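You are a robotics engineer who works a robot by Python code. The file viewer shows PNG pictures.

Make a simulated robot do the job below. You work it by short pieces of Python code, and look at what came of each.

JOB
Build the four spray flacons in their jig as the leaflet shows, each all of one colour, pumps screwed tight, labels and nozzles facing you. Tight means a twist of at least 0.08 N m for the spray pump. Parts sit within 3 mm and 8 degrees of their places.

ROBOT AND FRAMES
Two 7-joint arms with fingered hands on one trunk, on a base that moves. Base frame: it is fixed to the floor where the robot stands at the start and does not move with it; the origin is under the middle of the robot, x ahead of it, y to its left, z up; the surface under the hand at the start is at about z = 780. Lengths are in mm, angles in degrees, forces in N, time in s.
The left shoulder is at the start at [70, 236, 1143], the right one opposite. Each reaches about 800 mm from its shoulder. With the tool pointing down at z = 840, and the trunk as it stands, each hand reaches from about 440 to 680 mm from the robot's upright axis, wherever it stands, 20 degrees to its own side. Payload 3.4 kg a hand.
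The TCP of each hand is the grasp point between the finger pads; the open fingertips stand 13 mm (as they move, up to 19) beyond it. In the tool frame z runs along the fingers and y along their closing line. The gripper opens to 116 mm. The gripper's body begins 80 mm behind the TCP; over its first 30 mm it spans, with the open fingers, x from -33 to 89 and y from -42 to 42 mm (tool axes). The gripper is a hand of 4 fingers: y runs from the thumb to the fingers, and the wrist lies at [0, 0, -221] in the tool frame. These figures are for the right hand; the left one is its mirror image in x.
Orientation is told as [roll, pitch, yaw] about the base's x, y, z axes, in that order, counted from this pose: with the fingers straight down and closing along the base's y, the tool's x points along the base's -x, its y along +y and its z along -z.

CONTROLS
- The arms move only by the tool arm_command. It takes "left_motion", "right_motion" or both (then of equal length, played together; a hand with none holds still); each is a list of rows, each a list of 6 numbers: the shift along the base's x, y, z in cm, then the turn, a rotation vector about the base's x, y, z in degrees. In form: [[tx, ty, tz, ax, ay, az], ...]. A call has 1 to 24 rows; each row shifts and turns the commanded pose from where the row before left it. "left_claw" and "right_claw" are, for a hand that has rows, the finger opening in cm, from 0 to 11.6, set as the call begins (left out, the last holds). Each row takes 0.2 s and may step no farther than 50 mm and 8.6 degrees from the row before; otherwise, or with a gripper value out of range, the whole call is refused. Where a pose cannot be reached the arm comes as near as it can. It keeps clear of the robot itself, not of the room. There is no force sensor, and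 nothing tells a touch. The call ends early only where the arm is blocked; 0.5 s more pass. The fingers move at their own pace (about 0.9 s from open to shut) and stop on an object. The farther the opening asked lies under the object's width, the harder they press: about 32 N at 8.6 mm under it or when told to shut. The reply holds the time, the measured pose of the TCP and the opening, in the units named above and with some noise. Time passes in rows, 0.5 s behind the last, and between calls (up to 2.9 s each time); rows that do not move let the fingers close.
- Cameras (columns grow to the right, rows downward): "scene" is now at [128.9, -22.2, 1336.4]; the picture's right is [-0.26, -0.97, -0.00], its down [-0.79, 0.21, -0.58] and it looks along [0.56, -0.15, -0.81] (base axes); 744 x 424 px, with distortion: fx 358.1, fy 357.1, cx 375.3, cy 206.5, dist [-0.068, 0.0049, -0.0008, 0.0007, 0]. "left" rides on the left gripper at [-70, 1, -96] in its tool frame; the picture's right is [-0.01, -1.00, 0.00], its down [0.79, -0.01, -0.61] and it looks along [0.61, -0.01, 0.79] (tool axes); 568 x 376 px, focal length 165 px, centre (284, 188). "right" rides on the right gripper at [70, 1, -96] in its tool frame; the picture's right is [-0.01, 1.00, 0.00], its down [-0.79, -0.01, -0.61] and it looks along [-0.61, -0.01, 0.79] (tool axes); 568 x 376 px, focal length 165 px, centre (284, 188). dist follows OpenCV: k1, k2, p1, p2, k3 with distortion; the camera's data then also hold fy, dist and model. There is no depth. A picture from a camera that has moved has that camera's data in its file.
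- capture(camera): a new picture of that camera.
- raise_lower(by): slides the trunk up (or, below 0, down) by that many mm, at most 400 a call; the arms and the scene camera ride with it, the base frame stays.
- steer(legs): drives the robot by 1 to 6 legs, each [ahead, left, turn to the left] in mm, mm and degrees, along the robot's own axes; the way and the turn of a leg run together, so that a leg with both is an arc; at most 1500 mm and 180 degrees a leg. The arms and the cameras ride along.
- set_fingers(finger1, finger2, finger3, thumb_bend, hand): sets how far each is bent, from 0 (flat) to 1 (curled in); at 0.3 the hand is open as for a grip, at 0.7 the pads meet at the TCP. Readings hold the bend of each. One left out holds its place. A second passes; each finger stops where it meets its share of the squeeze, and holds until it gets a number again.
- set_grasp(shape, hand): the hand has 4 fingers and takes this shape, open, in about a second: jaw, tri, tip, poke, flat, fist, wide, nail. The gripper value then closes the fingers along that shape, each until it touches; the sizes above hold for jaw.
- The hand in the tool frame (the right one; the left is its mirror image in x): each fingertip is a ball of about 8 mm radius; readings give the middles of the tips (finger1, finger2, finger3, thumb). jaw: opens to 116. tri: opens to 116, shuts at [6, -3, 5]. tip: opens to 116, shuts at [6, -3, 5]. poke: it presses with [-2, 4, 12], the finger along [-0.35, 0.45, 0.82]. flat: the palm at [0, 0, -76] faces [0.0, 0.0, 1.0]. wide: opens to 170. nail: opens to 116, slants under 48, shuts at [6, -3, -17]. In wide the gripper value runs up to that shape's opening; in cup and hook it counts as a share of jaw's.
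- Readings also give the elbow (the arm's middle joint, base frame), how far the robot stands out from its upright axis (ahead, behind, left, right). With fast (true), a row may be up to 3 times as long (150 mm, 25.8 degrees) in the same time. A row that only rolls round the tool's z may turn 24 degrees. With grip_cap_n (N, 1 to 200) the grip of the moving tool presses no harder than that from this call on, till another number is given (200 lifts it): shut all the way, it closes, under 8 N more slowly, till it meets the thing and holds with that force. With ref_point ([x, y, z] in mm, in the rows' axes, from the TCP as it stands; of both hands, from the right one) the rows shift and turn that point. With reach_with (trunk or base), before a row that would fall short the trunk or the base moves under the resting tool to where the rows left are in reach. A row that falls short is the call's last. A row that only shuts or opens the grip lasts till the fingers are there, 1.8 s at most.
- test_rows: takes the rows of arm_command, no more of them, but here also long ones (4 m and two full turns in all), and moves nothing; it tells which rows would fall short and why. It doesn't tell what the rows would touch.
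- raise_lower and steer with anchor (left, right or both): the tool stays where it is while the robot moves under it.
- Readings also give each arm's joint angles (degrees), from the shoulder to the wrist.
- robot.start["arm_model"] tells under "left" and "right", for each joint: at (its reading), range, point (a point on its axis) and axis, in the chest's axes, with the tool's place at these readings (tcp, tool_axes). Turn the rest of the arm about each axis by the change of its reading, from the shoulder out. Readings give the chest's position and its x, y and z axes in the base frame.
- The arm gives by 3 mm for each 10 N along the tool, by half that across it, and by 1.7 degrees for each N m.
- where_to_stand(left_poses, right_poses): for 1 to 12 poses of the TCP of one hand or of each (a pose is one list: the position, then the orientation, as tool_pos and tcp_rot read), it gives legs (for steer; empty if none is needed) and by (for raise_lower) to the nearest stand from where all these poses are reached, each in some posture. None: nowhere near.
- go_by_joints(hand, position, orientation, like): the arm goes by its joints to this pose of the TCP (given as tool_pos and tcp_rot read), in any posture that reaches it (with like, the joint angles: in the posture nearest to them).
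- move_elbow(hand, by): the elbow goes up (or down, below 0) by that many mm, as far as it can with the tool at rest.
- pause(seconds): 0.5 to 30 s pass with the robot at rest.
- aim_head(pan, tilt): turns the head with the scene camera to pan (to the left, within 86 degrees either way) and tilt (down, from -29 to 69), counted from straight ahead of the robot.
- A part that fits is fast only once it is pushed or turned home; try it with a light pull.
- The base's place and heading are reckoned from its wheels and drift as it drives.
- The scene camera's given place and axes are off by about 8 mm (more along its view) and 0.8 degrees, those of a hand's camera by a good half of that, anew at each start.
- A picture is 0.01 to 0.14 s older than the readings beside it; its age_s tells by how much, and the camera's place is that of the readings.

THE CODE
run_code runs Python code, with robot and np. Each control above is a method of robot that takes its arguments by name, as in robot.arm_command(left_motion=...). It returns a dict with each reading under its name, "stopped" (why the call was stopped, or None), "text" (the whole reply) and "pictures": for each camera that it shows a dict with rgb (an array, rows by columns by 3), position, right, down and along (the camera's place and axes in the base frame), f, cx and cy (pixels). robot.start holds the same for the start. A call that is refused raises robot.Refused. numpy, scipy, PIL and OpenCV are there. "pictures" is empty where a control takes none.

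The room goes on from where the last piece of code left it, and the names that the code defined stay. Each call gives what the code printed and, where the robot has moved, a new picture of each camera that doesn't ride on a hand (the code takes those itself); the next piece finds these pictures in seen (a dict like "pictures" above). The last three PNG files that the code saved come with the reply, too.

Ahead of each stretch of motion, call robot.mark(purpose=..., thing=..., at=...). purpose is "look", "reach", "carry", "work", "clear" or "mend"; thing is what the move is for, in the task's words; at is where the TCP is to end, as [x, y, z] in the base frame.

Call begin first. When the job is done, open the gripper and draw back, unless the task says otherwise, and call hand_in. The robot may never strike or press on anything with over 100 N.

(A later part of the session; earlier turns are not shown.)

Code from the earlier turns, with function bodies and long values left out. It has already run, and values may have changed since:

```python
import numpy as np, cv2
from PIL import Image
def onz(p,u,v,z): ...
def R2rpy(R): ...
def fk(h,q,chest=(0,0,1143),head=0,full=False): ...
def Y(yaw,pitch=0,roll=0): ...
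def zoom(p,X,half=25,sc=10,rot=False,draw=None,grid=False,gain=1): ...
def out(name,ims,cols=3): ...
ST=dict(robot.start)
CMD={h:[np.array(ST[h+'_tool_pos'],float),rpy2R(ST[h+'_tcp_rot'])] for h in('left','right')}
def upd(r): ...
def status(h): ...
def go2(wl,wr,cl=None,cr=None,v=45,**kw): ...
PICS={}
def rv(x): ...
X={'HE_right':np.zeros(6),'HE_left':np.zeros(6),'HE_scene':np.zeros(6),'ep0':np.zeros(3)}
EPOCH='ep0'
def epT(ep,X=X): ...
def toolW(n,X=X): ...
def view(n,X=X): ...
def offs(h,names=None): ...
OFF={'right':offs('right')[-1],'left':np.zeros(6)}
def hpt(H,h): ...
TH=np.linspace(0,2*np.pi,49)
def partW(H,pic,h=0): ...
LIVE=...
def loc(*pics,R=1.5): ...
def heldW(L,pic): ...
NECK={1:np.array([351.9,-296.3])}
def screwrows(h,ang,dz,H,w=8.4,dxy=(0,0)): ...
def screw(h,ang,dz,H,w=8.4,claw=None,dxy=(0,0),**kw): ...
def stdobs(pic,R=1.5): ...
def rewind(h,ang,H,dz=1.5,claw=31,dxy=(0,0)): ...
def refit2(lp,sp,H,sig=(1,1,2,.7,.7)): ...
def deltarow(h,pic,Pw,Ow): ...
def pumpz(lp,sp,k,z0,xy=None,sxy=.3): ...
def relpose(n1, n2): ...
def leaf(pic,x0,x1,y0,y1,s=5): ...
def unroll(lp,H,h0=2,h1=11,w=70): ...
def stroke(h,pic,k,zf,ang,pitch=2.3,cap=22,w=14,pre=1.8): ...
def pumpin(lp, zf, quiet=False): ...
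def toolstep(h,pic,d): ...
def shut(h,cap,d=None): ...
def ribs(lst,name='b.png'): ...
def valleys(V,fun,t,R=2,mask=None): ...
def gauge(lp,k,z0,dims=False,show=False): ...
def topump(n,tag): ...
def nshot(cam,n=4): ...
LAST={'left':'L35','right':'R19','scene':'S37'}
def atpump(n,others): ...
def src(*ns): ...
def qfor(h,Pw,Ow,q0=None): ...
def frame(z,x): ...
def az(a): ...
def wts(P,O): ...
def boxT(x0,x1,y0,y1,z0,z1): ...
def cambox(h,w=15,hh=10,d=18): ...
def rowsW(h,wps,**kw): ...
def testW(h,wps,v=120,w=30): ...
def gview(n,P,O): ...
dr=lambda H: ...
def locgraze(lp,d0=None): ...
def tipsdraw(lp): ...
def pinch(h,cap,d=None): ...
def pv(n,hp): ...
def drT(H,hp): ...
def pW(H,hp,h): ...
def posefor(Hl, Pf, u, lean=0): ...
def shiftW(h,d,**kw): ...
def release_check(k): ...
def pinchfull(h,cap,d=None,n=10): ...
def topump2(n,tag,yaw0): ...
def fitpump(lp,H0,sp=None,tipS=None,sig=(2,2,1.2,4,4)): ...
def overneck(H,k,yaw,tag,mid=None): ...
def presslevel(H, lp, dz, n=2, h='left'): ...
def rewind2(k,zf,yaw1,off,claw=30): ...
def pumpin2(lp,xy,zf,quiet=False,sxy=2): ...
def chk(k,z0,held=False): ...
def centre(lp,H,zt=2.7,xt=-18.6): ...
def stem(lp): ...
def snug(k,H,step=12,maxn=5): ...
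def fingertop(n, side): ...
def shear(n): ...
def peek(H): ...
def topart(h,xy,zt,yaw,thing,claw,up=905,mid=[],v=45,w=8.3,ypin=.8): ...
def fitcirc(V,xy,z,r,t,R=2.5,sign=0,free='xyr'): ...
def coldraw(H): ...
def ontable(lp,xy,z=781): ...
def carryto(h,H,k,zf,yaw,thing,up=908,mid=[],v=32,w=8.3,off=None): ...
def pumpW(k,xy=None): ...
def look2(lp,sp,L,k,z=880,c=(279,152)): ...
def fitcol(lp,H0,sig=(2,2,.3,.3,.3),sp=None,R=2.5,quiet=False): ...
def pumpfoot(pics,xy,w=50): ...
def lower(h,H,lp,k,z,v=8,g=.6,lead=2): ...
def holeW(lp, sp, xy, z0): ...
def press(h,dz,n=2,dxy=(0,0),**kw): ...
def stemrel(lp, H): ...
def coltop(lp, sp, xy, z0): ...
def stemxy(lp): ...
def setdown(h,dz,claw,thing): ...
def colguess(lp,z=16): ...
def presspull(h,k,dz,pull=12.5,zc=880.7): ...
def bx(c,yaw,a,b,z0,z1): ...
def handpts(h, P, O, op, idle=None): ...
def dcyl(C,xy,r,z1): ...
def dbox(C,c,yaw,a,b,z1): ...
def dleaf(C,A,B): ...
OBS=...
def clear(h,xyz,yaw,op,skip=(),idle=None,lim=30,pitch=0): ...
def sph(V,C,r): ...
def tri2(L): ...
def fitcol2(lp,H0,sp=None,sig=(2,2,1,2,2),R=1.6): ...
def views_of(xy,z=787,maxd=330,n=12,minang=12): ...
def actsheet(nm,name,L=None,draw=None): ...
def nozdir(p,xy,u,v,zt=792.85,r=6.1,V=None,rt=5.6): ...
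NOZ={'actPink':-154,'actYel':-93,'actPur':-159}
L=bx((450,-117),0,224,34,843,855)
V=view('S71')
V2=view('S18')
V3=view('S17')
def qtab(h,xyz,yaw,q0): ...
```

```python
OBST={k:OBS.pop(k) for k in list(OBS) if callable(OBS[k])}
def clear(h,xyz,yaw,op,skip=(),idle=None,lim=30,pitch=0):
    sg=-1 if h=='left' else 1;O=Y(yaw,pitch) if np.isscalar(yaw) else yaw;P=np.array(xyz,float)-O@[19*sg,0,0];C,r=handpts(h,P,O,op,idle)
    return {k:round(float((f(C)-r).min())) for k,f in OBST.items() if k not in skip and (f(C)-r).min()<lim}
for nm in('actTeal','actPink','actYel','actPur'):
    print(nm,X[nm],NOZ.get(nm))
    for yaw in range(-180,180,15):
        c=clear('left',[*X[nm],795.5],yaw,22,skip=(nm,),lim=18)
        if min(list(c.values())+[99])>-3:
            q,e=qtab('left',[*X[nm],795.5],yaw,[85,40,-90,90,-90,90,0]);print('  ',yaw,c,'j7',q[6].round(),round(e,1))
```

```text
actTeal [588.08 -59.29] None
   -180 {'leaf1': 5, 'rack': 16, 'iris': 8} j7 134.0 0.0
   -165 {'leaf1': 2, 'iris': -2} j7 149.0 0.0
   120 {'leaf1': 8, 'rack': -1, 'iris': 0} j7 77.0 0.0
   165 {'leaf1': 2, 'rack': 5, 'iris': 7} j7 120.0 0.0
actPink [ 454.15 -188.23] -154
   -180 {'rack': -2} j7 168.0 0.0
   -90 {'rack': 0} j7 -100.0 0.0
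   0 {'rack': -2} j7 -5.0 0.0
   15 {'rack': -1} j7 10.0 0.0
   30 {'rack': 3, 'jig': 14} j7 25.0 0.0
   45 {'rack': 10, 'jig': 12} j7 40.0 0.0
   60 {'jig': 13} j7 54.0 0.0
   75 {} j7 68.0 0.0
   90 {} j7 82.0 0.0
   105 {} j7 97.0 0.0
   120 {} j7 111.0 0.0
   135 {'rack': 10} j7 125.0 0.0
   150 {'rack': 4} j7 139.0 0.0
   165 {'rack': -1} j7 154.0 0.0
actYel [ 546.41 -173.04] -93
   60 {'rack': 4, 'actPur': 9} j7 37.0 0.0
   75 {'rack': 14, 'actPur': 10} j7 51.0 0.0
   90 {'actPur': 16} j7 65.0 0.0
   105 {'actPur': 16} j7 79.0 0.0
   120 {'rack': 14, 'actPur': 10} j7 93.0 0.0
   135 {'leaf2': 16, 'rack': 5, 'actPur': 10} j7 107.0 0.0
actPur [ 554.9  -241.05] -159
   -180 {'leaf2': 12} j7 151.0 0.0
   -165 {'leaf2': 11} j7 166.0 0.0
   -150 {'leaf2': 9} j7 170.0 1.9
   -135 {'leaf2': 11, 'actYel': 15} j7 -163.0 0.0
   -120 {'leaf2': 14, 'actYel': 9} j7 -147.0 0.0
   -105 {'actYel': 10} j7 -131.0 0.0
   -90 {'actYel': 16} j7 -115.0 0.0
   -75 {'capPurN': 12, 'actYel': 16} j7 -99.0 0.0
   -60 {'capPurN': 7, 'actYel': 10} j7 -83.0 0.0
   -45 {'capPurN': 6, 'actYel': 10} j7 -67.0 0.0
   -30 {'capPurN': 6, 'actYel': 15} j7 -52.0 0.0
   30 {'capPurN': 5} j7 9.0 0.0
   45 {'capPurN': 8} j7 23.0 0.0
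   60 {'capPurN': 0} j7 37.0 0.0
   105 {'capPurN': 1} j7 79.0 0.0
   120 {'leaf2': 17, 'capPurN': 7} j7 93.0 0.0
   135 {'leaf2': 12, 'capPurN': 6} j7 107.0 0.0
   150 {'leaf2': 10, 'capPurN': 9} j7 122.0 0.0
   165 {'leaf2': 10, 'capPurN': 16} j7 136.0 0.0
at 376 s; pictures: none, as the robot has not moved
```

```python
def wrap(a): return (a+180)%360-180
def qO(h,xyz,O,q0=None):
    sg=-1 if h=='left' else 1;P=np.array(xyz,float)-O@[19*sg,0,0];q=np.array([85,40,-90,90,-90,90,0.] if q0 is None else q0,float);best=None
    for j7 in(-120,0,120):
        q[6]=j7;r=qfor(h,P,O,q)
        if best is None or r[1]<best[1]-.01: best=r
    return best
for nm in('actTeal','actPink','actYel','actPur'):
    print(nm,X[nm],NOZ.get(nm))
    for pitch in(0,10,20,30):
        s=''
        for yaw in range(-180,180,10):
            c=clear('left',[*X[nm],795.5],yaw,21,skip=(nm,),lim=25,pitch=pitch);m=min(list(c.values())+[25])
            if m>=3: s+=' %d:%d'%(yaw,m)
        print('  pitch',pitch,s)
```

```text
actTeal [588.08 -59.29] None
  pitch 0  -180:5 170:3
  pitch 10 
  pitch 20 
  pitch 30 
actPink [ 454.15 -188.23] -154
  pitch 0  30:3 40:8 50:12 60:14 70:17 80:21 90:25 100:25 110:25 120:19 130:13 140:8 150:4
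  pitch 10  -90:6 -80:3 40:3 50:7 60:11 70:14 80:14 90:14 100:14 110:14 120:12 130:7 140:3
  pitch 20  -110:3 -100:4 -90:7 -80:5 -70:3
  pitch 30  -130:3 -120:5 -110:5 -100:6 -90:9 -80:7 -70:5 -60:5 -50:3
actYel [ 546.41 -173.04] -93
  pitch 0  60:4 70:9 80:12 90:16 100:18 110:13 120:10 130:8
  pitch 10  80:7 90:13 100:14 110:9 120:3
  pitch 20  100:4
  pitch 30 
actPur [ 554.9  -241.05] -159
  pitch 0  -180:12 -170:12 -160:10 -150:10 -140:10 -130:12 -120:10 -110:9 -100:12 -90:16 -80:14 -70:10 -60:7 -50:6 -40:6 -30:7 30:4 40:10 50:5 110:5 120:7 130:6 140:6 150:9 160:10 170:10
  pitch 10  -180:16 -170:15 -160:13 -150:13 -140:13 -130:15 -120:13 -110:11 -100:12 -90:15 -80:10 -70:6 -60:5 -50:6 -40:8 -30:7 30:4 40:10 50:5 110:7 120:9 130:6 140:5 150:6 160:9 170:14
  pitch 20  -180:13 -170:19 -160:17 -150:17 -140:17 -130:19 -120:16 -110:14 -100:14 -90:9 -80:5 -70:3 -60:3 -50:6 -40:10 -30:8 -20:3 30:4 40:10 50:6 100:4 110:7 120:11 130:7 140:4 150:3 160:5 170:8
  pitch 30  -180:7 -170:13 -160:19 -150:22 -140:22 -130:23 -120:20 -110:14 -100:8 -90:3 -50:7 60:4 70:3 130:4 140:3 170:3
at 376 s; pictures: none, as the robot has not moved
```

```python
def clear(h,xyz,yaw,op,skip=(),idle=None,lim=30,pitch=0,px=19):
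    sg=-1 if h=='left' else 1;O=Y(yaw,-sg*pitch) if np.isscalar(yaw) else yaw;P=np.array(xyz,float)-O@[px*sg,0,0];C,r=handpts(h,P,O,op,idle)
    return {k:round(float((f(C)-r).min())) for k,f in OBST.items() if k not in skip and (f(C)-r).min()<lim}
for nm in('actTeal','actPink','actYel'):
    print(nm,X[nm],NOZ.get(nm))
    for pitch in(-20,-10,0,10):
        s=''
        for yaw in range(-180,180,10):
            c=clear('left',[*X[nm],795.5],yaw,21,skip=(nm,'actPur'),lim=25,pitch=pitch,px=-19);m=min(list(c.values())+[25])
            if m>=3: s+=' %d:%d'%(yaw,m)
        print('  far pair, pitch',pitch,s)
    for pitch in(-20,-10,40,50):
        s=''
        for yaw in range(-180,180,10):
            c=clear('left',[*X[nm],795.5],yaw,21,skip=(nm,'actPur'),lim=25,pitch=pitch);m=min(list(c.values())+[25])
            if m>=3: s+=' %d:%d'%(yaw,m)
        print('  near pair, pitch',pitch,s)
```

```text
actTeal [588.08 -59.29] None
  far pair, pitch -20 
  far pair, pitch -10  -50:4
  far pair, pitch 0 
  far pair, pitch 10 
  near pair, pitch -20 
  near pair, pitch -10  -180:3
  near pair, pitch 40 
  near pair, pitch 50 
actPink [ 454.15 -188.23] -154
  far pair, pitch -20  -110:5 -100:9 -90:14 -80:10 -70:5 70:3 80:4 90:7 100:5 110:3
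  far pair, pitch -10  -140:3 -130:7 -120:11 -110:16 -100:21 -90:25 -80:22 -70:16 -60:12 -50:7 -40:3 90:6 100:3
  far pair, pitch 0  -130:12 -120:14 -110:17 -100:21 -90:25 -80:25 -70:25 -60:19 -50:13 -40:8 -30:4
  far pair, pitch 10  -130:6 -120:8 -110:11 -100:16 -90:22 -80:25 -70:25 -60:25 -50:19 -40:13 -30:7 -20:3
  near pair, pitch -20  70:5 80:11 90:18 100:24 110:25 120:25 130:24 140:17 150:11 160:6
  near pair, pitch -10  20:3 30:7 40:6 50:6 60:8 70:11 80:16 90:22 100:25 110:25 120:25 130:19 140:13 150:7 160:3
  near pair, pitch 40  -120:6 -110:8 -100:10 -90:12 -80:5 -40:6
  near pair, pitch 50  -110:4 -100:14 -90:14 -30:7 -20:3
actYel [ 546.41 -173.04] -93
  far pair, pitch -20  -80:5
  far pair, pitch -10  -100:7 -90:13 -80:15 -70:9 -60:3
  far pair, pitch 0  -120:4 -110:10 -100:17 -90:24 -80:25 -70:20 -60:14 -50:8
  far pair, pitch 10  -130:3 -120:10 -110:17 -100:24 -90:25 -80:24 -70:19 -60:15 -50:12 -40:8
  near pair, pitch -20  50:9 60:16 70:22 80:25 90:25 100:20 110:13 120:9 130:6 140:4 150:4
  near pair, pitch -10  50:3 60:10 70:17 80:24 90:25 100:24 110:19 120:15 130:12 140:9
  near pair, pitch 40 
  near pair, pitch 50
at 376 s; pictures: none, as the robot has not moved
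```

```python
status('right')
yaw=8;O=Y(yaw);Qc=np.r_[X['colYel'],797.3]-O@[19,0,0];Qp=np.r_[NECK[2],867]-O@[19,0,0]
print(clear('right',[*X['colYel'],797.3],yaw,37,skip=('colYel',)),clear('right',[*NECK[2],862],yaw,38,skip=('b2',)))
wps=[([Qc[0],Qc[1],900],O),(Qc,None),([Qc[0],Qc[1],915],None),([Qp[0],Qp[1],915],None),(Qp-[0,0,12],None)]
testW('right',wps)
q=None
for P_,O_ in((Qc,O),(Qp,O),(np.r_[X['capPink'],810]-O@[19,0,0],O),(np.r_[X['capTeal'],810]-O@[19,0,0],O),(np.r_[NECK[1],890]-O@[19,0,0],O),(np.r_[NECK[0],890]-O@[19,0,0],O)):
    q,e=qfor('right',P_,O_,q);print(q.round(),round(e,1))
print([(j['range']) for j in robot.start['arm_model']['right']['joints']] if 'joints' in robot.start['arm_model']['right'] else robot.start['arm_model']['right'])
```

```text
right pos [ 242.2 -634.   959. ] rot [-0.3  0.  45.1] w 47.3 | meas-cmd [-0.72 -0.67 -1.  ] [-0.21, -0.21, -0.1] 
   q [ 11.5  94.9   7.7 128.4 -74.3 101.8  69.8] elbow [ -40.  -734.5 1110.4] chest [   3.9 -217.6 1080.6] t 376.3
{'jig': 11, 'b3': 22} {'b1': 3, 'b3': 2}
7
right hand would fall short: row 6, 7 (row 6: joint 1, 2 at its end (1 is at the shoulder); short by 33.0 mm and 0.0 degrees; another posture of the arm reaches the last pose; with reach_with the robot looks for a place from which the rows are in reach)
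right fingertips at the last pose, as now bent (base frame): [[347.0, -339.0, 851.0], [385.0, -333.0, 851.0], [394.0, -395.0, 850.0], [356.0, -400.0, 852.0]]
[  38.   41.  -38.  109. -123.  111.  111.] 0.0
[  64.   24.  -62.  111. -108.  113.  145.] 0.0
[  64.   34.  -62.   86. -112.  100.  112.] 0.0
[  77.    7.  -66.   38. -116.   93.   94.] 0.0
[  70.   11.  -66.  105. -105.  113.  153.] 0.0
[  72.   -2.  -70.   95. -107.  112.  158.] 0.0
{'at': [24.66, 124.02, 0.1, 120.23, -49.22, 96.02, 114.81], 'range': [[-66.0, 170.0], [-23.0, 147.0], [-147.0, 147.0], [2.0, 144.0], [-164.0, 164.0], [-115.0, 115.0], [-172.0, 172.0]], 'point': [[67.6, -167.6, 0.5], [67.6, -234.5, 0.6], [48.4, -302.4, 42.3], [29.5, -460.9, 151.9], [124.4, -440.8, 180.9], [310.6, -354.5, 203.0], [310.7, -354.6, 148.0]], 'axis': [[0.0, -1.0, 0.0014], [-0.908, -0.0006, -0.419], [-0.2345, -0.8281, 0.5092], [-0.3489, 0.5606, 0.751], [0.902, 0.4183, 0.1068], [-0.4204, 0.9073, -0.0029], [0.003, -0.0018, -1.0]], 'slides': [False, False, False, False, False, False, False], 'tcp': [311.3, -354.9, -18.4], 'tool_axes': [[-1.0, -0.0009, -0.003], [-0.0009, 1.0, -0.0018], [0.003, -0.0018, -1.0]]}
at 376 s; pictures: scene
```

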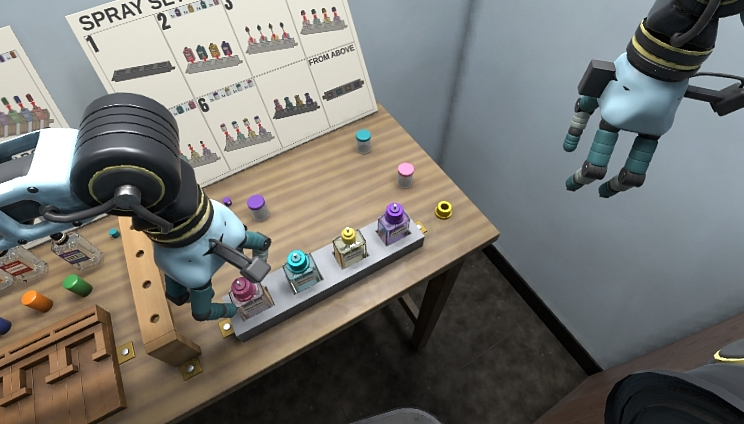

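```python
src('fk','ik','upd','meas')
Ph=np.r_[Qc[:2],905]
q0=np.array(ST['right_joint angles']);q1,e=qfor('right',Ph,O,[88,35,-88,109,-88,90,110]);print(q1.round(),e)
for f in np.linspace(0,1,9):
    r=fk('right',q0+(q1-q0)*f,np.array(ST['chest position']),ST['robot x, y, heading'][2]);print(round(f,2),r[0].round(),R2rpy(r[1]).round())
```

```text
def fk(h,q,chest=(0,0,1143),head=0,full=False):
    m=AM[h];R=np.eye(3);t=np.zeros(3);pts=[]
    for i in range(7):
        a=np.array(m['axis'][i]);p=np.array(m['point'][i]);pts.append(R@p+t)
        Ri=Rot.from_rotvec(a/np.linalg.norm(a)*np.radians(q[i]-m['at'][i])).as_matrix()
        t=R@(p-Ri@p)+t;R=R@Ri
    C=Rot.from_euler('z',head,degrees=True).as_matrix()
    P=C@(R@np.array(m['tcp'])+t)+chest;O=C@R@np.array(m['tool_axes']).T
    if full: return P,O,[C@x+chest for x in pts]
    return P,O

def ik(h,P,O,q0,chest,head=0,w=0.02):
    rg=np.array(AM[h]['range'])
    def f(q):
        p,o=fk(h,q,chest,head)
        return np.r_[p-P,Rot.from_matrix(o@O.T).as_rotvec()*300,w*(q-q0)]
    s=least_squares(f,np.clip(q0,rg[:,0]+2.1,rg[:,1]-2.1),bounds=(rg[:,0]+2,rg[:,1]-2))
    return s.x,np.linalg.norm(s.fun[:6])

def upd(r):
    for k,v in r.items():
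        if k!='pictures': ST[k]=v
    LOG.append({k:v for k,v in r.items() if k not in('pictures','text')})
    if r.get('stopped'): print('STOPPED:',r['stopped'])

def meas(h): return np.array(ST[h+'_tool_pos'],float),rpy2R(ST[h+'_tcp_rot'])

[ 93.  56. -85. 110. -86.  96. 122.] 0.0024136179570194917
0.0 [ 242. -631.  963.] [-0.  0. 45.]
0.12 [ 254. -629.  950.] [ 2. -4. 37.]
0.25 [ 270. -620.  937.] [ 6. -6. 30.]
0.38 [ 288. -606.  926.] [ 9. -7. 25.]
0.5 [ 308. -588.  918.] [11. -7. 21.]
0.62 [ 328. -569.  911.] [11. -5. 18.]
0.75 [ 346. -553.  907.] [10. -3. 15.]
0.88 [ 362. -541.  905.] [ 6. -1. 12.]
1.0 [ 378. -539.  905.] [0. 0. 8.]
at 376 s; pictures: none, as the robot has not moved
```

```python
h='right';t,R=epT(EPOCH);Ph=np.r_[Qc[:2],860]
Pb=R.T@(Ph-t)-OFF[h][:3];Ob=R.T@O
q1,e=qfor('right',Ph,O,[85,45,-85,109,-88,90,110]);print(q1.round())
robot.mark(purpose='reach',thing='yellow collar',at=[float(a) for a in Qc])
r=robot.go_by_joints(hand='right',position=[float(a) for a in Pb],orientation=[float(a) for a in R2rpy(Ob)],like=[float(a) for a in q1]);upd(r);print(r['text'][:300])
CMD[h]=[Pb.copy(),Ob.copy()];status(h);status('left')
rp=nshot('right');sp=nshot('scene');loc(rp,sp);print(offs(h,[rp]),ontable(rp,X['colYel']))
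V=view(rp);Image.fromarray(np.clip(V['rgb'],0,255).astype(np.uint8)).resize((1136,752),Image.LANCZOS).save('a.png')
```

```text
[ 86.  56. -86. 111. -91.  92. 121.]
clock: 378.8
left_tool_pos: [364.3, -216.5, 862.3]
left_tcp_rot: [0.2, -0.4, -149.6]
left_width: 38.4
left_shape: tri
left_bend: [0.57, 0.57, 0.57, 0.57]
left_fingertips: [[-19.0, 26.7, 4.6], [19.2, 26.7, 5.3], [18.6, -26.2, 3.8], [-19.1, -29.0, 4.6]]
left_joint angles: [86.2, 41.5, -85.3, 126.7, -9
right pos [ 377.6 -538.5  860.7] rot [-0.2 -0.1  8.3] w 47.3 | meas-cmd [-0.54 -0.03 -0.3 ] [-0.18, -0.13, 0.08] 
   q [ 83.7  55.7 -81.9 111.2 -92.5  94.  121.9] elbow [ 127.1 -709.6 1065.5] chest [   4.  -216.4 1078.5] t 378.8
left pos [ 364.3 -216.5  862.3] rot [   0.2   -0.4 -149.6] w 38.4 | meas-cmd [ 0.14  0.4  -0.18] [0.25, 0.36, 0.58] 
   q [  86.2   41.5  -85.3  126.7  -91.    92.9 -139.6] elbow [ 390.    88.4 1069.3] chest [   4.  -216.4 1078.5] t 378.8
R24 d [ 0.13 -1.43 -0.05  0.01 -0.01 -0.04] med 0.15 ['jigtop', 'capPink', 'colYelH']
S81 d [-0.07 -0.21  0.42  0.   -0.04 -0.01] med 0.19 ['jigtop', 'capTeal', 'capPink', 'colYelH', 'actPink', 'actYel', 'actPur']
[[ 0.2  -1.07 -0.44 -0.1  -0.13 -0.04]] [19.88  0.82 79.52 -0.12 -0.11]
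at 379 s; pictures: scene, a.png
```

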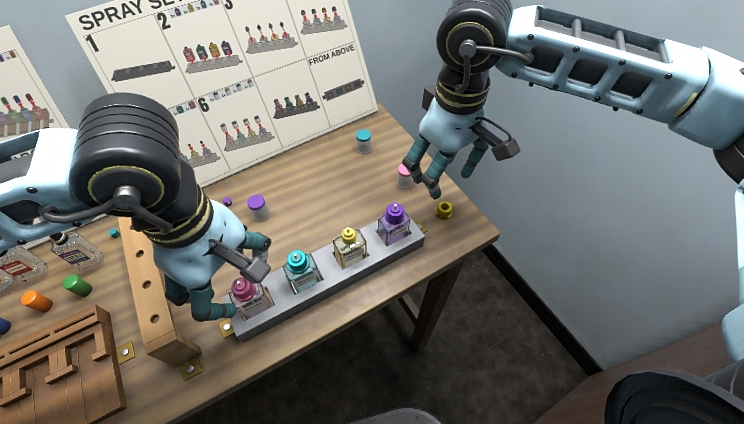

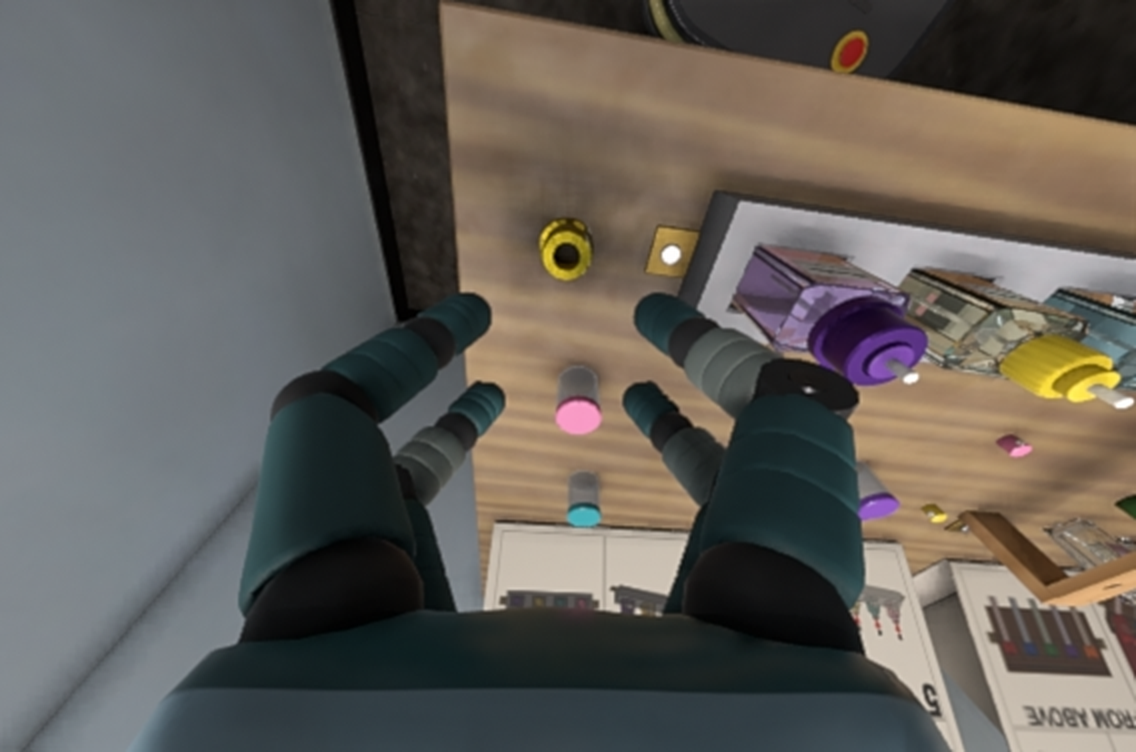

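```python
OFF['right']=np.array([0.2,-1.0,-.4,-.1,-.1,0]);OFF['left']=np.array([0.3,-.3,0.3,.2,.3,.5])
def Wc(h,wps):
    t,R=epT(EPOCH);o=OFF[h]
    return [(R.T@(np.array(P,float)-t)-o[:3],None if O is None else rv(-o[3:])@R.T@O) for P,O in wps]
Qr=np.r_[X['colYel'],797.3]-Y(8)@[19,0.3,0]
OL=Y(-122);QL=np.r_[X['actPink'],838]-OL@[19,.8,0];PL=toolW(LAST['left'])[0]
print(clear('left',[*X['actPink'],838],-122,38,skip=('actPink',),px=-19))
robot.mark(purpose='reach',thing='yellow collar (right hand), pink nozzle (left hand)',at=[float(a) for a in Qr])
go2(Wc('left',[([PL[0],PL[1],908],None),([QL[0],QL[1],908],OL),(QL,None)]),Wc('right',[([Qr[0],Qr[1],815],Y(8)),(Qr,None)]),cr=37,v=32)
LIVE.remove('colYelH');rp=nshot('right');lp=nshot('left');sp=nshot('scene');loc(rp,lp,sp);print(offs('right',[rp]),offs('left',[lp]))
h='right';H=fitcol2(rp,ontable(rp,X['colYel']),sig=(2,2,.7,.3,.3))
def tipsdraw(lp,x=None):
    P,O=toolW(lp);V=view(lp);L=[];x=(-19 if lp[0]=='L' else 19) if x is None else x
    for t in PICS[lp]['tips']:
        c=P+O@t;L.append((c+8*(np.outer(np.cos(TH),V['right'])+np.outer(np.sin(TH),V['down'])),(0,255,255)))
    return L+[(np.array([P+O@[x,-25,4.3],P+O@[x,25,4.3]]),(255,255,0))]
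out('a.png',[zoom(view(rp),partW(H,rp,10),48,10,draw=heldW(coldraw(H),rp)+tipsdraw(rp),gain=1.3),zoom(view(lp),(284,170),160,3,gain=1.1)])
```

```text
{'rack': 21, 'jig': 28, 'b0': 25}
left pos [ 445.9 -205.2  837.2] rot [   0.3   -0.5 -121.9] w 38.4 | meas-cmd [ 2.99 -1.29 -0.5 ] [-0.38, 0.31, 0.38] 
   q [  85.3   43.1  -87.9  112.5  -93.6   89.8 -127.6] elbow [ 383.4   98.6 1057.8] chest [   5.8 -217.4 1075.5] t 381.7
right pos [ 377.6 -539.9  797.9] rot [-0.1  0.   8.3] w 37.3 | meas-cmd [ 0.21 -1.63  0.2 ] [-0.2, -0.11, 0.08] 
   q [ 79.6  55.5 -87.8 110.1 -97.9  86.  121.5] elbow [ 125.4 -711.2 1043.2] chest [   5.8 -217.4 1075.5] t 381.7
R25 d None  []
L165 d [ 0.01  0.41 -0.33  0.01 -0.    0.04] med 0.13 ['jigtop', 'actPink']
S82 d [ 0.13 -0.12  0.13 -0.02 -0.02 -0.03] med 0.15 ['jigtop', 'capTeal', 'capPink', 'actPink', 'actPur']
[[ 0.22 -0.87  0.09 -0.17 -0.1   0.01]] [[ 2.27 -0.85 -0.81 -0.35  0.31  0.41]]
held [19.02  0.88 16.35 -0.   -0.01] +- [0.23 0.12 0.44 0.28 0.3 ] med 0.33
  pinch [19.02  0.88  4.  ] foot W [ 357.57 -540.39  781.44] tips [[18.8, 26.2, 4.9], [18.4, -25.7, 4.2]]
at 382 s; pictures: scene, a.png
```

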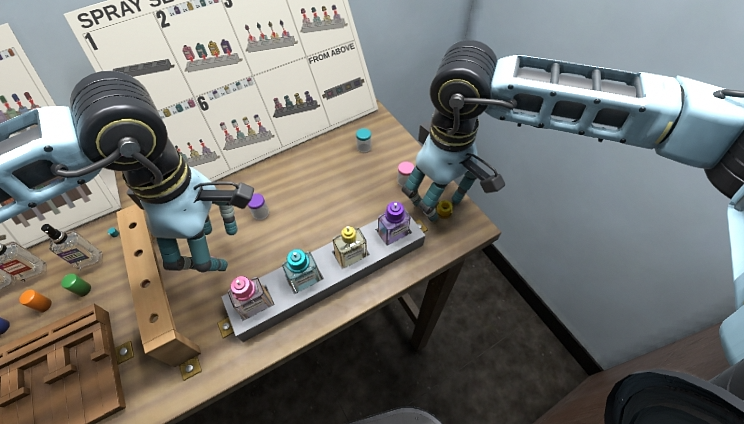

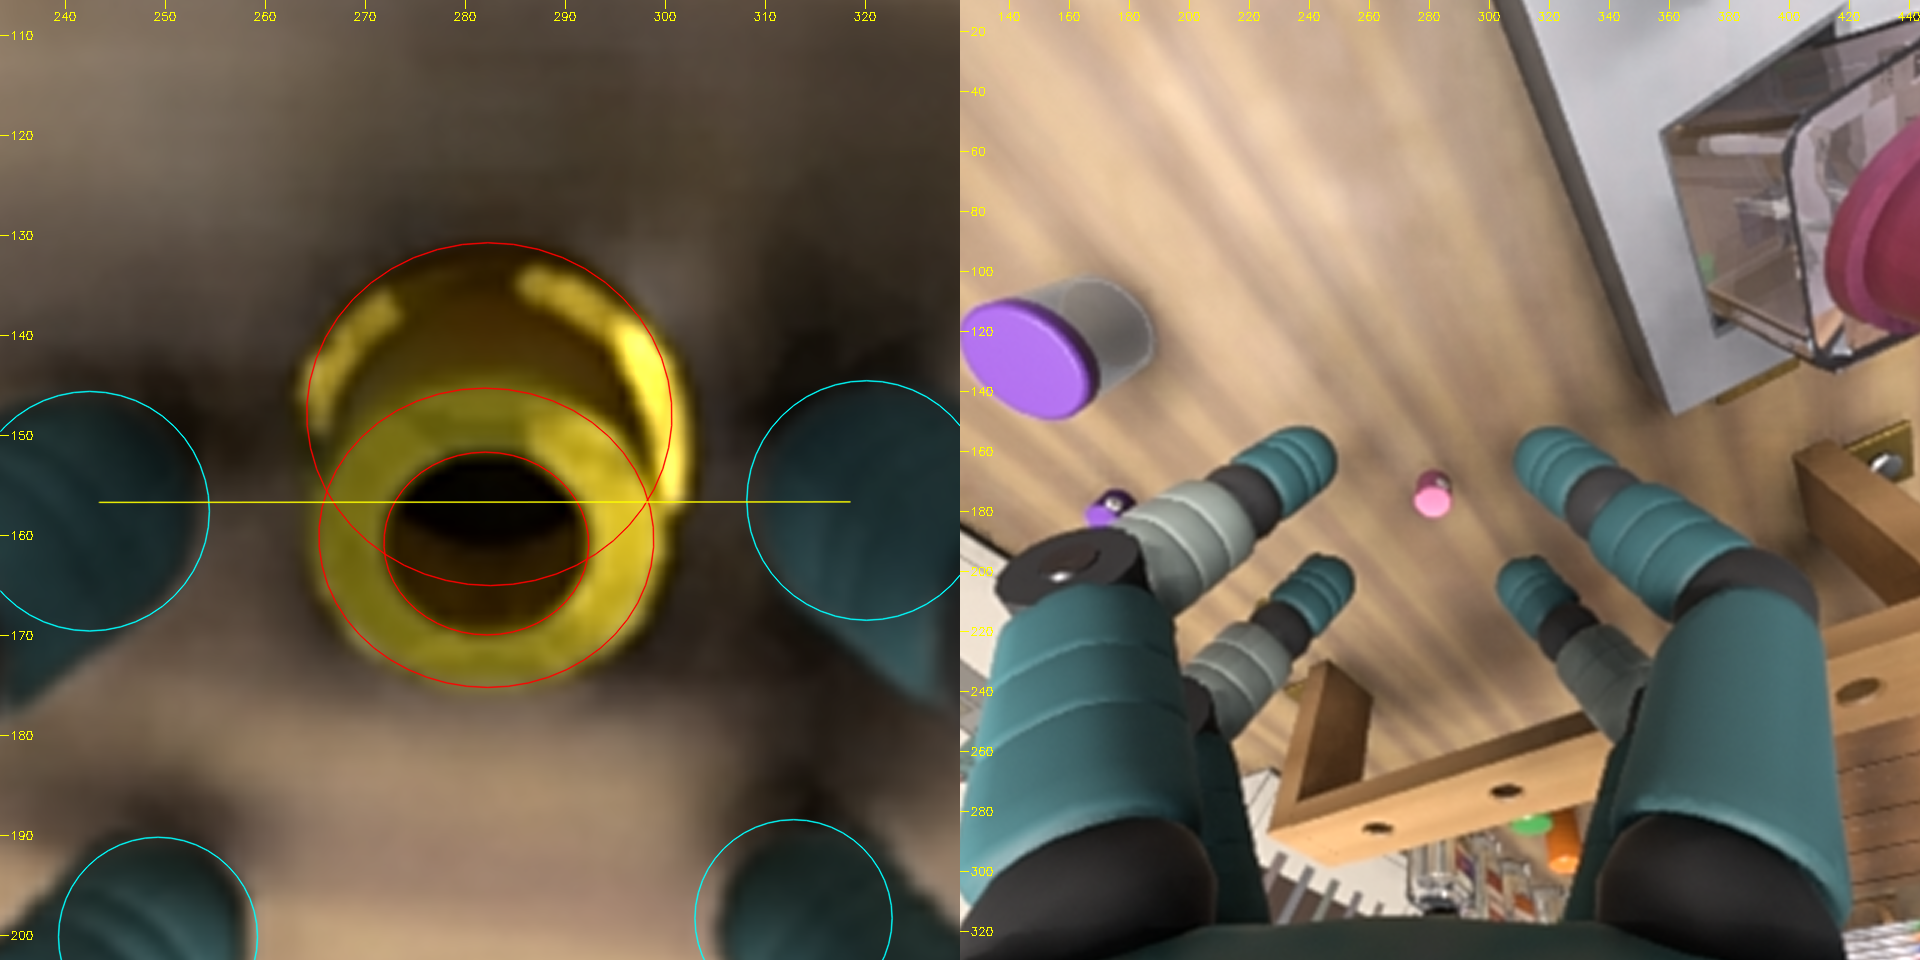

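```python
robot.mark(purpose='reach',thing='yellow collar',at=[float(a) for a in Qr])
pinchfull(h,20,None,n=12)
rp=nshot('right');H=fitcol2(rp,colguess(rp,15.5),sig=(2,2,1,1.5,1.5))
out('a.png',[zoom(view(rp),partW(H,rp,10),48,10,draw=heldW(coldraw(H),rp)+tipsdraw(rp),gain=1.3)])
```

```text
right pos [ 377.6 -539.8  797.9] rot [-0.1  0.   8.3] w 12.8 | meas-cmd [ 0.21 -1.53  0.2 ] [-0.2, -0.11, 0.08] 
   q [ 79.6  55.5 -87.8 110.1 -97.9  86.  121.5] elbow [ 125.4 -711.2 1043.2] chest [   5.8 -217.4 1075.5] t 384.8
   tips [[19.0, 16.3, 4.7], [-19.2, 5.7, 3.6], [-18.8, -5.4, 3.6], [18.1, -15.8, 4.8]]
held [17.37  0.21 15.54  3.56  0.53] +- [0.2  0.19 0.49 0.69 0.72] med 0.25
  pinch [18.09  0.31  4.02] foot W [ 359.3  -540.78  782.3 ] tips [[19.0, 16.3, 4.7], [18.1, -15.8, 4.8]]
at 385 s; pictures: scene, a.png
```

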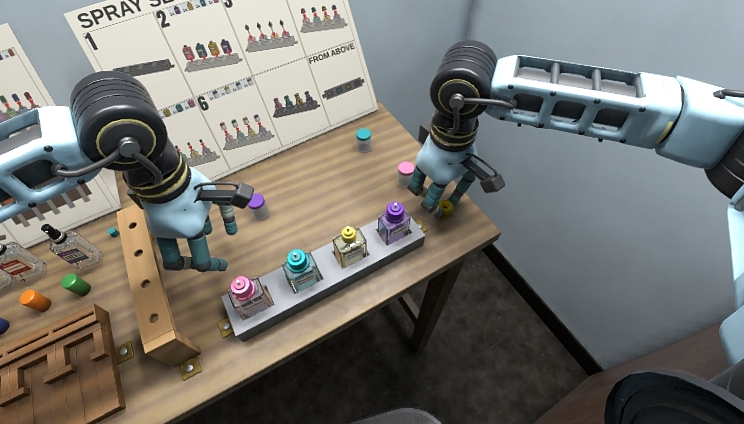

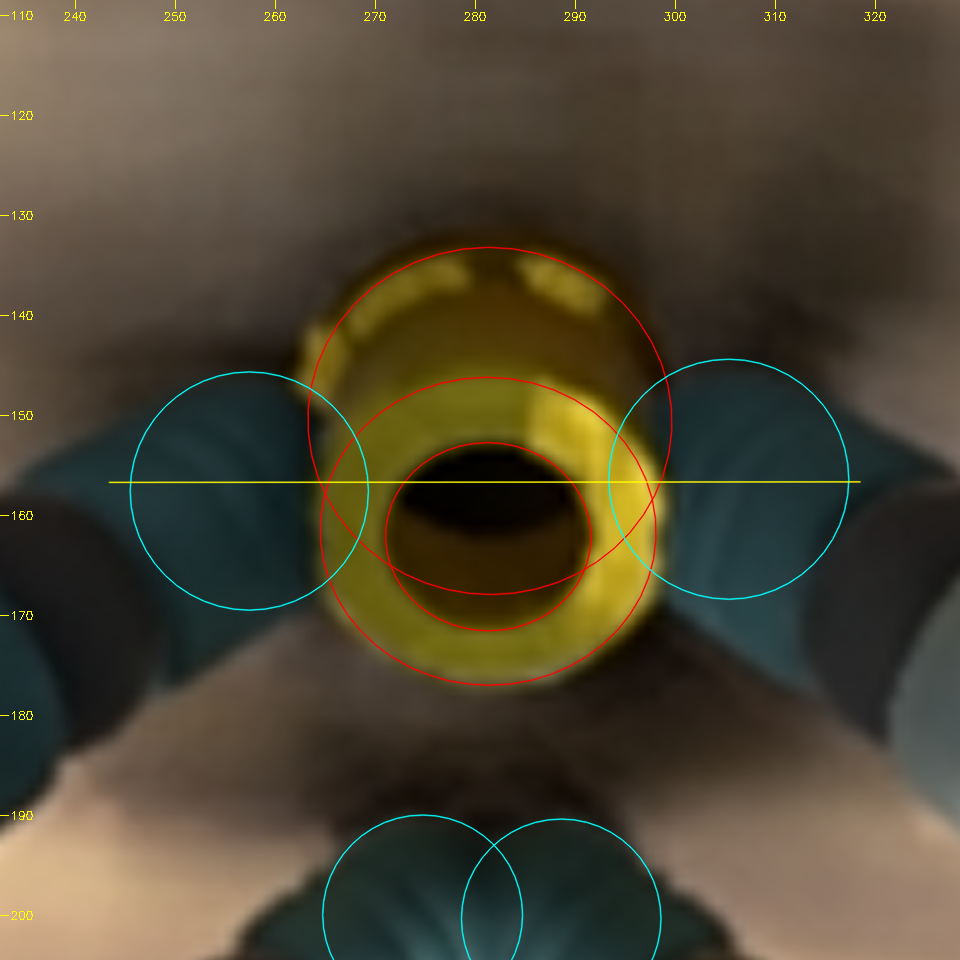

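```python
k=2;H=fitcol2(rp,np.array([18.5,.3,15.7,0,0]),sig=(2,2,1,.4,.4))
rp,sp=carryto(h,H,k,885,8,'yellow collar',up=912,v=34)
H=fitcol2(rp,H,sp,sig=(2,2,1,1.5,1.5));print(NECK[k],pumpfoot([sp],NECK[k]),pumpfoot([rp],NECK[k]))
look2(rp,sp,heldW(coldraw(H),rp)+pumpW(k),k,c=(281,150))
```

```text
held [17.38  0.32 15.96  2.45  0.07] +- [0.21 0.13 0.5  0.75 0.37] med 0.33
  pinch [17.89  0.33  4.01] foot W [ 359.27 -540.67  781.88] tips [[19.0, 16.3, 4.7], [18.1, -15.8, 4.8]]
right pos [ 369.7 -366.7  900. ] rot [0.3 2.6 8.2] w 12.8 | meas-cmd [-0.69  0.22 -0.6 ] [0.1, 0.08, -0.03] 
   q [ 90.2  27.9 -82.2 108.4 -85.1  98.6 147.9] elbow [ 225.7 -629.  1085.1] chest [   5.5 -216.1 1078.1] t 387.4
R27 d [ 0.76 -0.58  0.31 -0.04 -0.03 -0.03] med 0.17 ['jigtop', 'capPink']
S83 d [-0.1  -0.19  0.32  0.01 -0.05 -0.03] med 0.18 ['jigtop', 'capTeal', 'capPink', 'actPink', 'actPur']
[[ 0.46  0.57 -0.03  0.08  0.11 -0.11]]
held [17.11  0.46 15.5   5.67 -0.41] +- [0.22 0.26 0.39 0.69 0.9 ] med 0.37
  pinch [18.25  0.38  4.06] foot W [ 352.72 -367.7   885.88] tips [[19.0, 16.3, 4.7], [18.1, -15.8, 4.8]]
[ 352.25 -369.53] [ 351.42 -369.08] [ 352.21 -368.81]
at 387 s; pictures: scene, a.png
```

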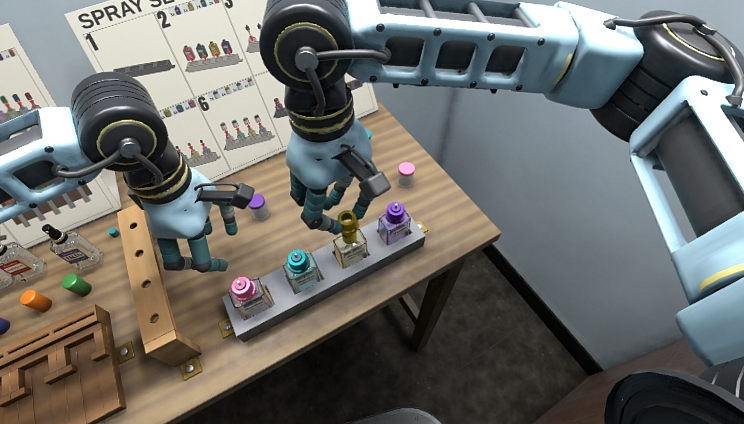

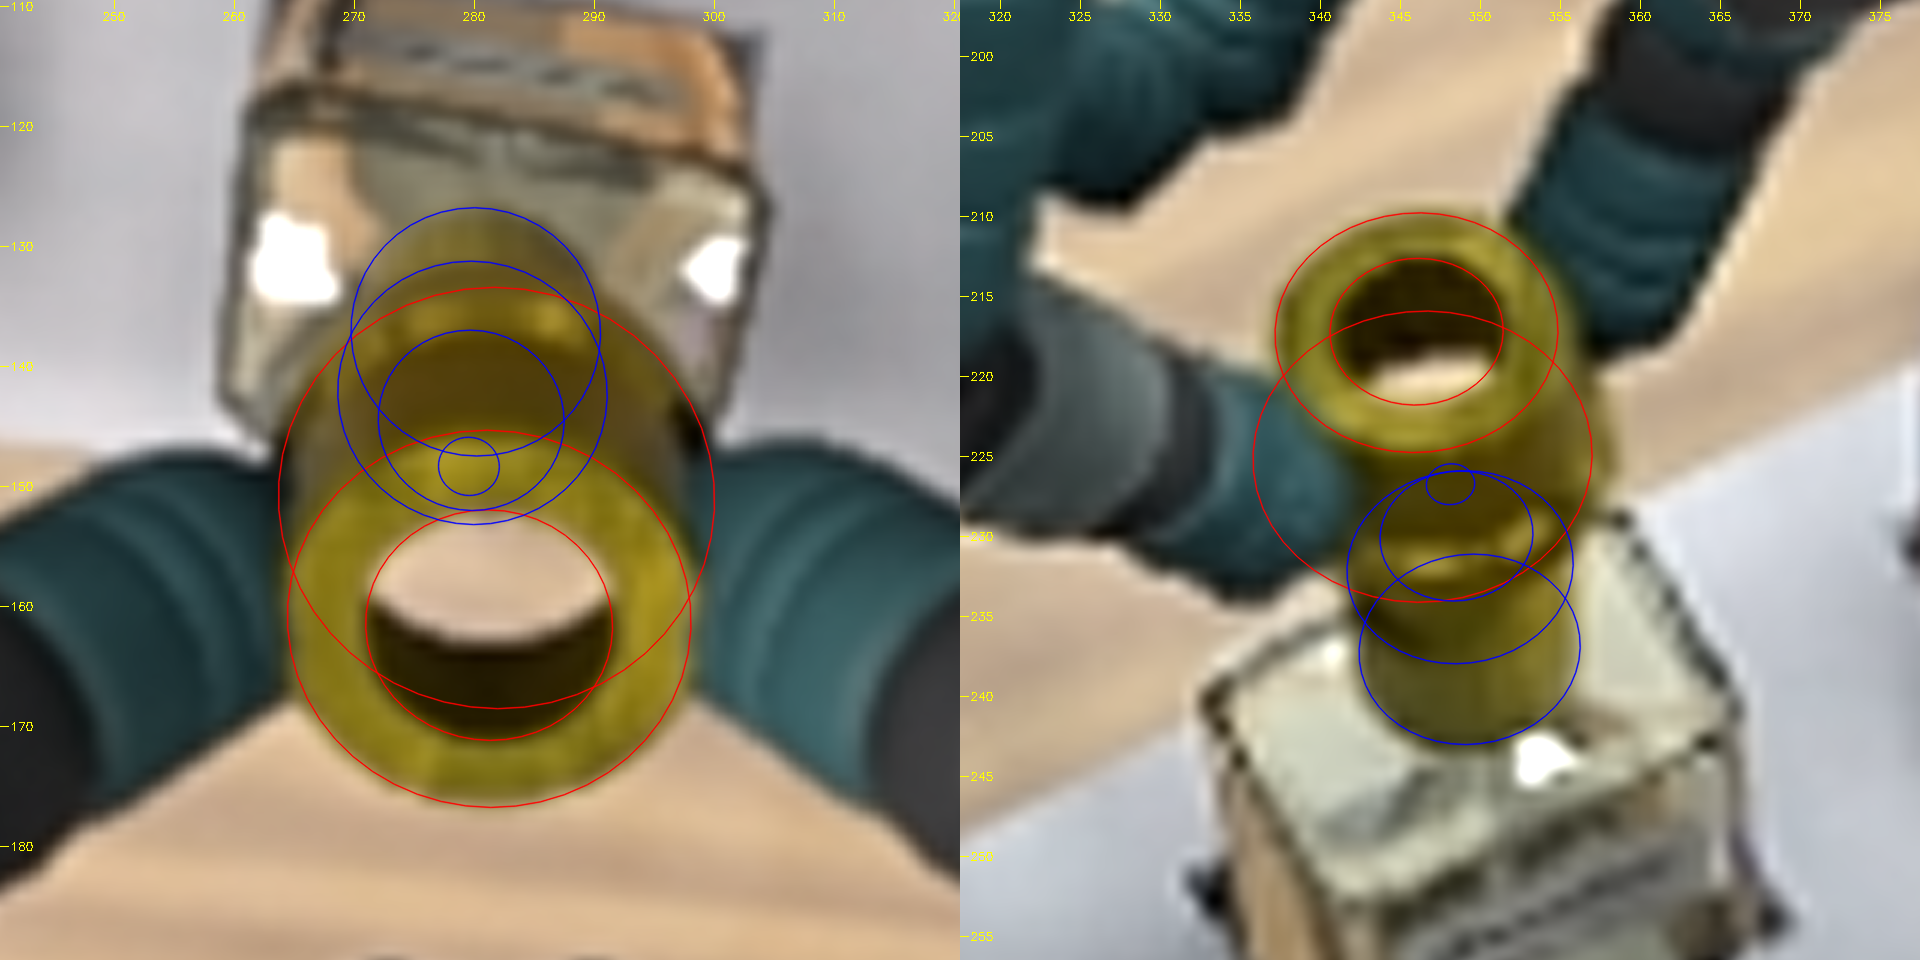

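```python
top=hpt(H,18.3);up=np.array([np.tan(np.radians(3)),0,-1]);up/=np.linalg.norm(up);H=np.r_[top-18.3*up,3,0];print(H,partW(H,rp))
NECK[2]=np.array([352.1,-368.9])
robot.mark(purpose='carry',thing='yellow collar',at=[370.,-367.,868.])
rp,sp=lower(h,H,rp,k,870.5,g=.9,lead=3)
print(pumpfoot([rp],NECK[k],w=35))
look2(rp,sp,heldW(coldraw(H),rp)+pumpW(k),k,z=875,c=(281,155))
```

```text
[17.97  0.33 15.56  3.    0.  ] [ 351.9  -367.94  885.86]
right pos [ 370.3 -368.4  885.3] rot [0.3 2.6 8.2] w 12.8 | meas-cmd [-0.28 -0.62  0.05] [0.1, 0.08, -0.03] 
   q [ 88.7  28.5 -83.5 109.  -86.9  97.1 147.5] elbow [ 226.9 -629.8 1077. ] chest [   5.6 -216.2 1078.1] t 388.1
R28 d [ 0.2  -0.54  0.1  -0.01  0.01 -0.02] med 0.17 ['jigtop', 'capPink']
S84 d [-0.04 -0.21  0.31  0.01 -0.03 -0.02] med 0.18 ['jigtop', 'capTeal', 'capPink', 'actPink', 'actPur']
offs [[ 0.53 -0.52 -0.28  0.11  0.15 -0.09]] foot [ 352.13 -369.9   870.26] [ 352.1 -368.9] [[19.0, 16.3, 4.7], [18.1, -15.8, 4.8]]
[ 351.57 -369.92]
at 388 s; pictures: scene, a.png
```

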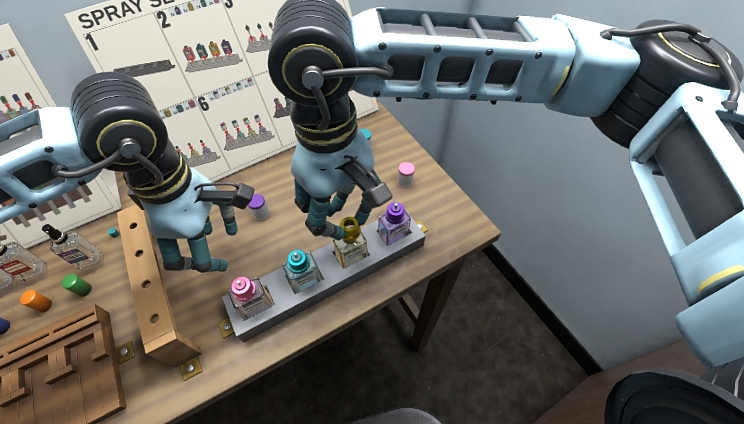

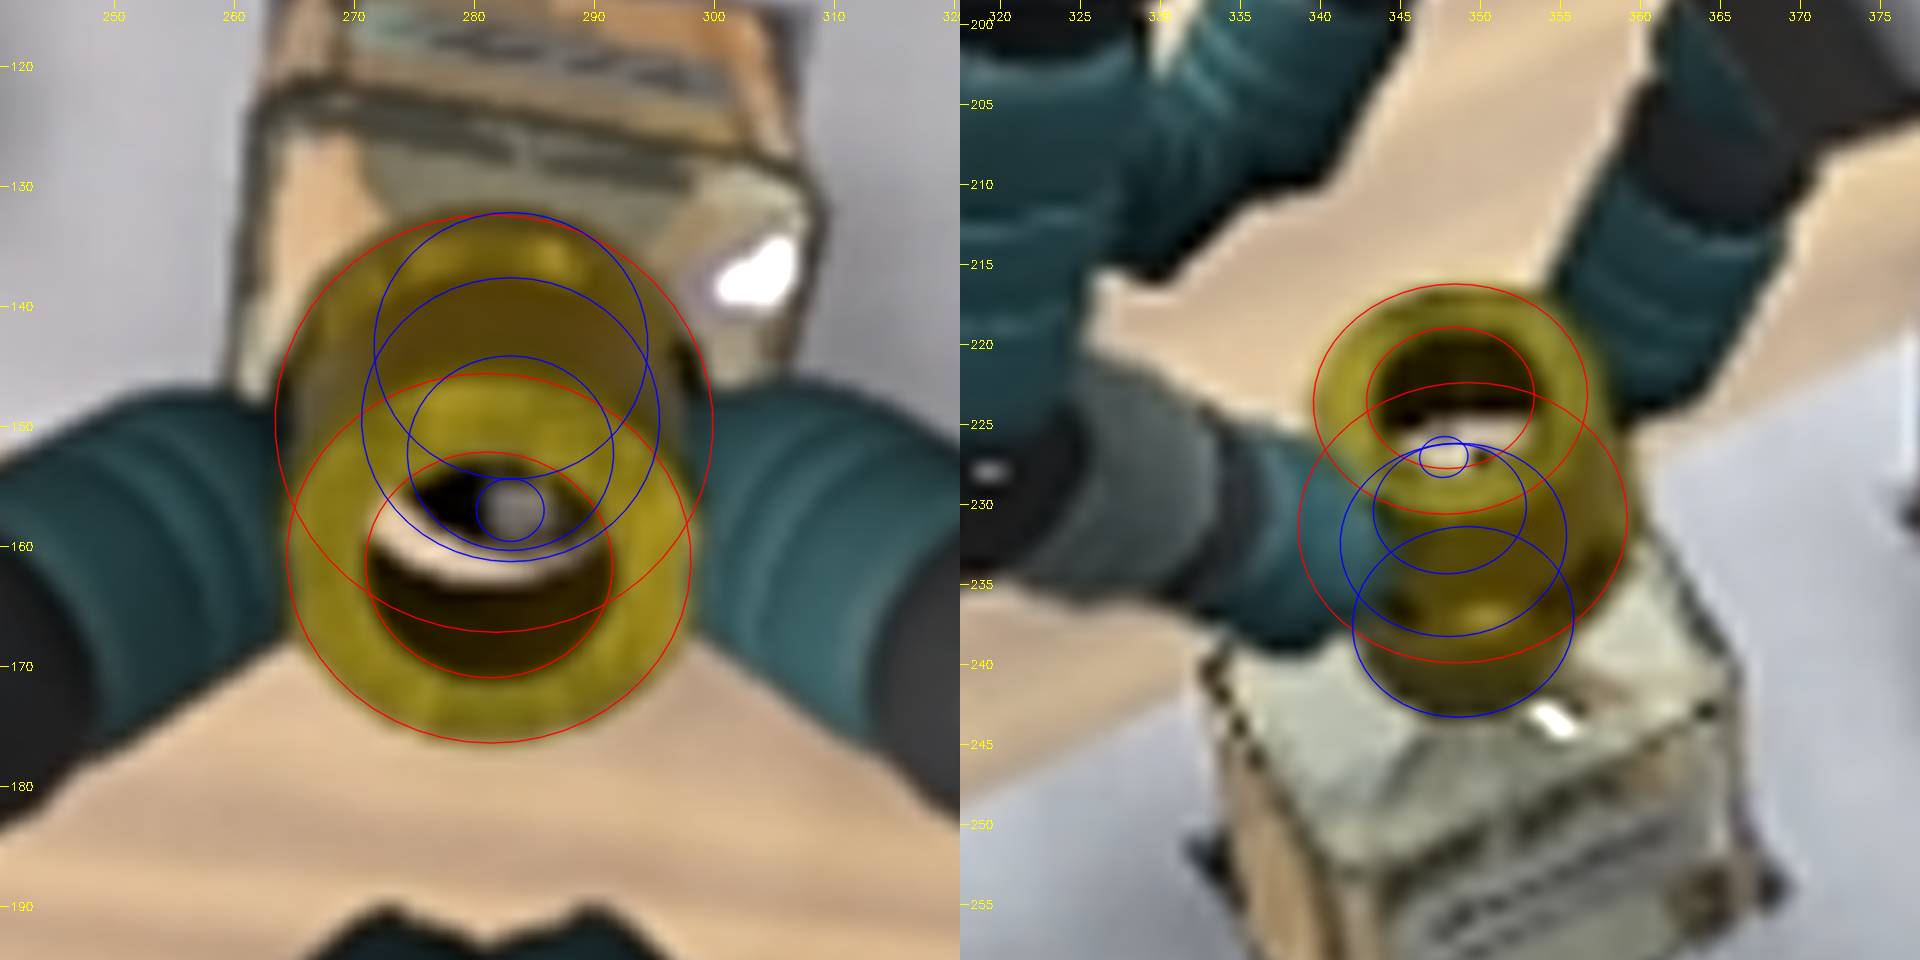

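```python
NECK[2]=stemxy(rp);print(NECK[2])
rp,sp=lower(h,H,rp,k,862,v=4,g=1.0,lead=1)
print(stemxy(rp),np.array(ST[h+'_fingertips']))
look2(rp,sp,heldW(coldraw(H),rp)+pumpW(k)[2:],k,z=870,c=(281,158))
```

```text
[ 355.32 -370.88]
right pos [ 374.7 -368.4  879. ] rot [0.4 2.7 8.3] w 12.8 | meas-cmd [0.94 0.35 2.01] [0.19, 0.2, 0.07] 
   q [ 88.2  28.2 -83.9 108.  -87.6  96.6 146.8] elbow [ 223.7 -629.1 1073. ] chest [   5.2 -215.6 1078.2] t 389.1
R29 d [-0.35 -0.94  0.08 -0.08  0.   -0.02] med 0.13 ['jigtop', 'capPink']
S85 d [-0.1  -0.27  0.34  0.01 -0.05 -0.02] med 0.18 ['jigtop', 'capTeal', 'capPink', 'actPink', 'actPur']
offs [[ 1.09  0.27  1.88  0.1   0.22 -0.09]] foot [ 355.86 -370.09  864.18] [ 355.32 -370.88] [[19.0, 16.3, 4.7], [18.1, -15.8, 4.8]]
[ 354.99 -372.14] [[ 19.   16.3   4.7]
 [-19.2   5.7   3.6]
 [-18.8  -5.4   3.6]
 [ 18.1 -15.8   4.8]]
at 389 s; pictures: scene, a.png
```

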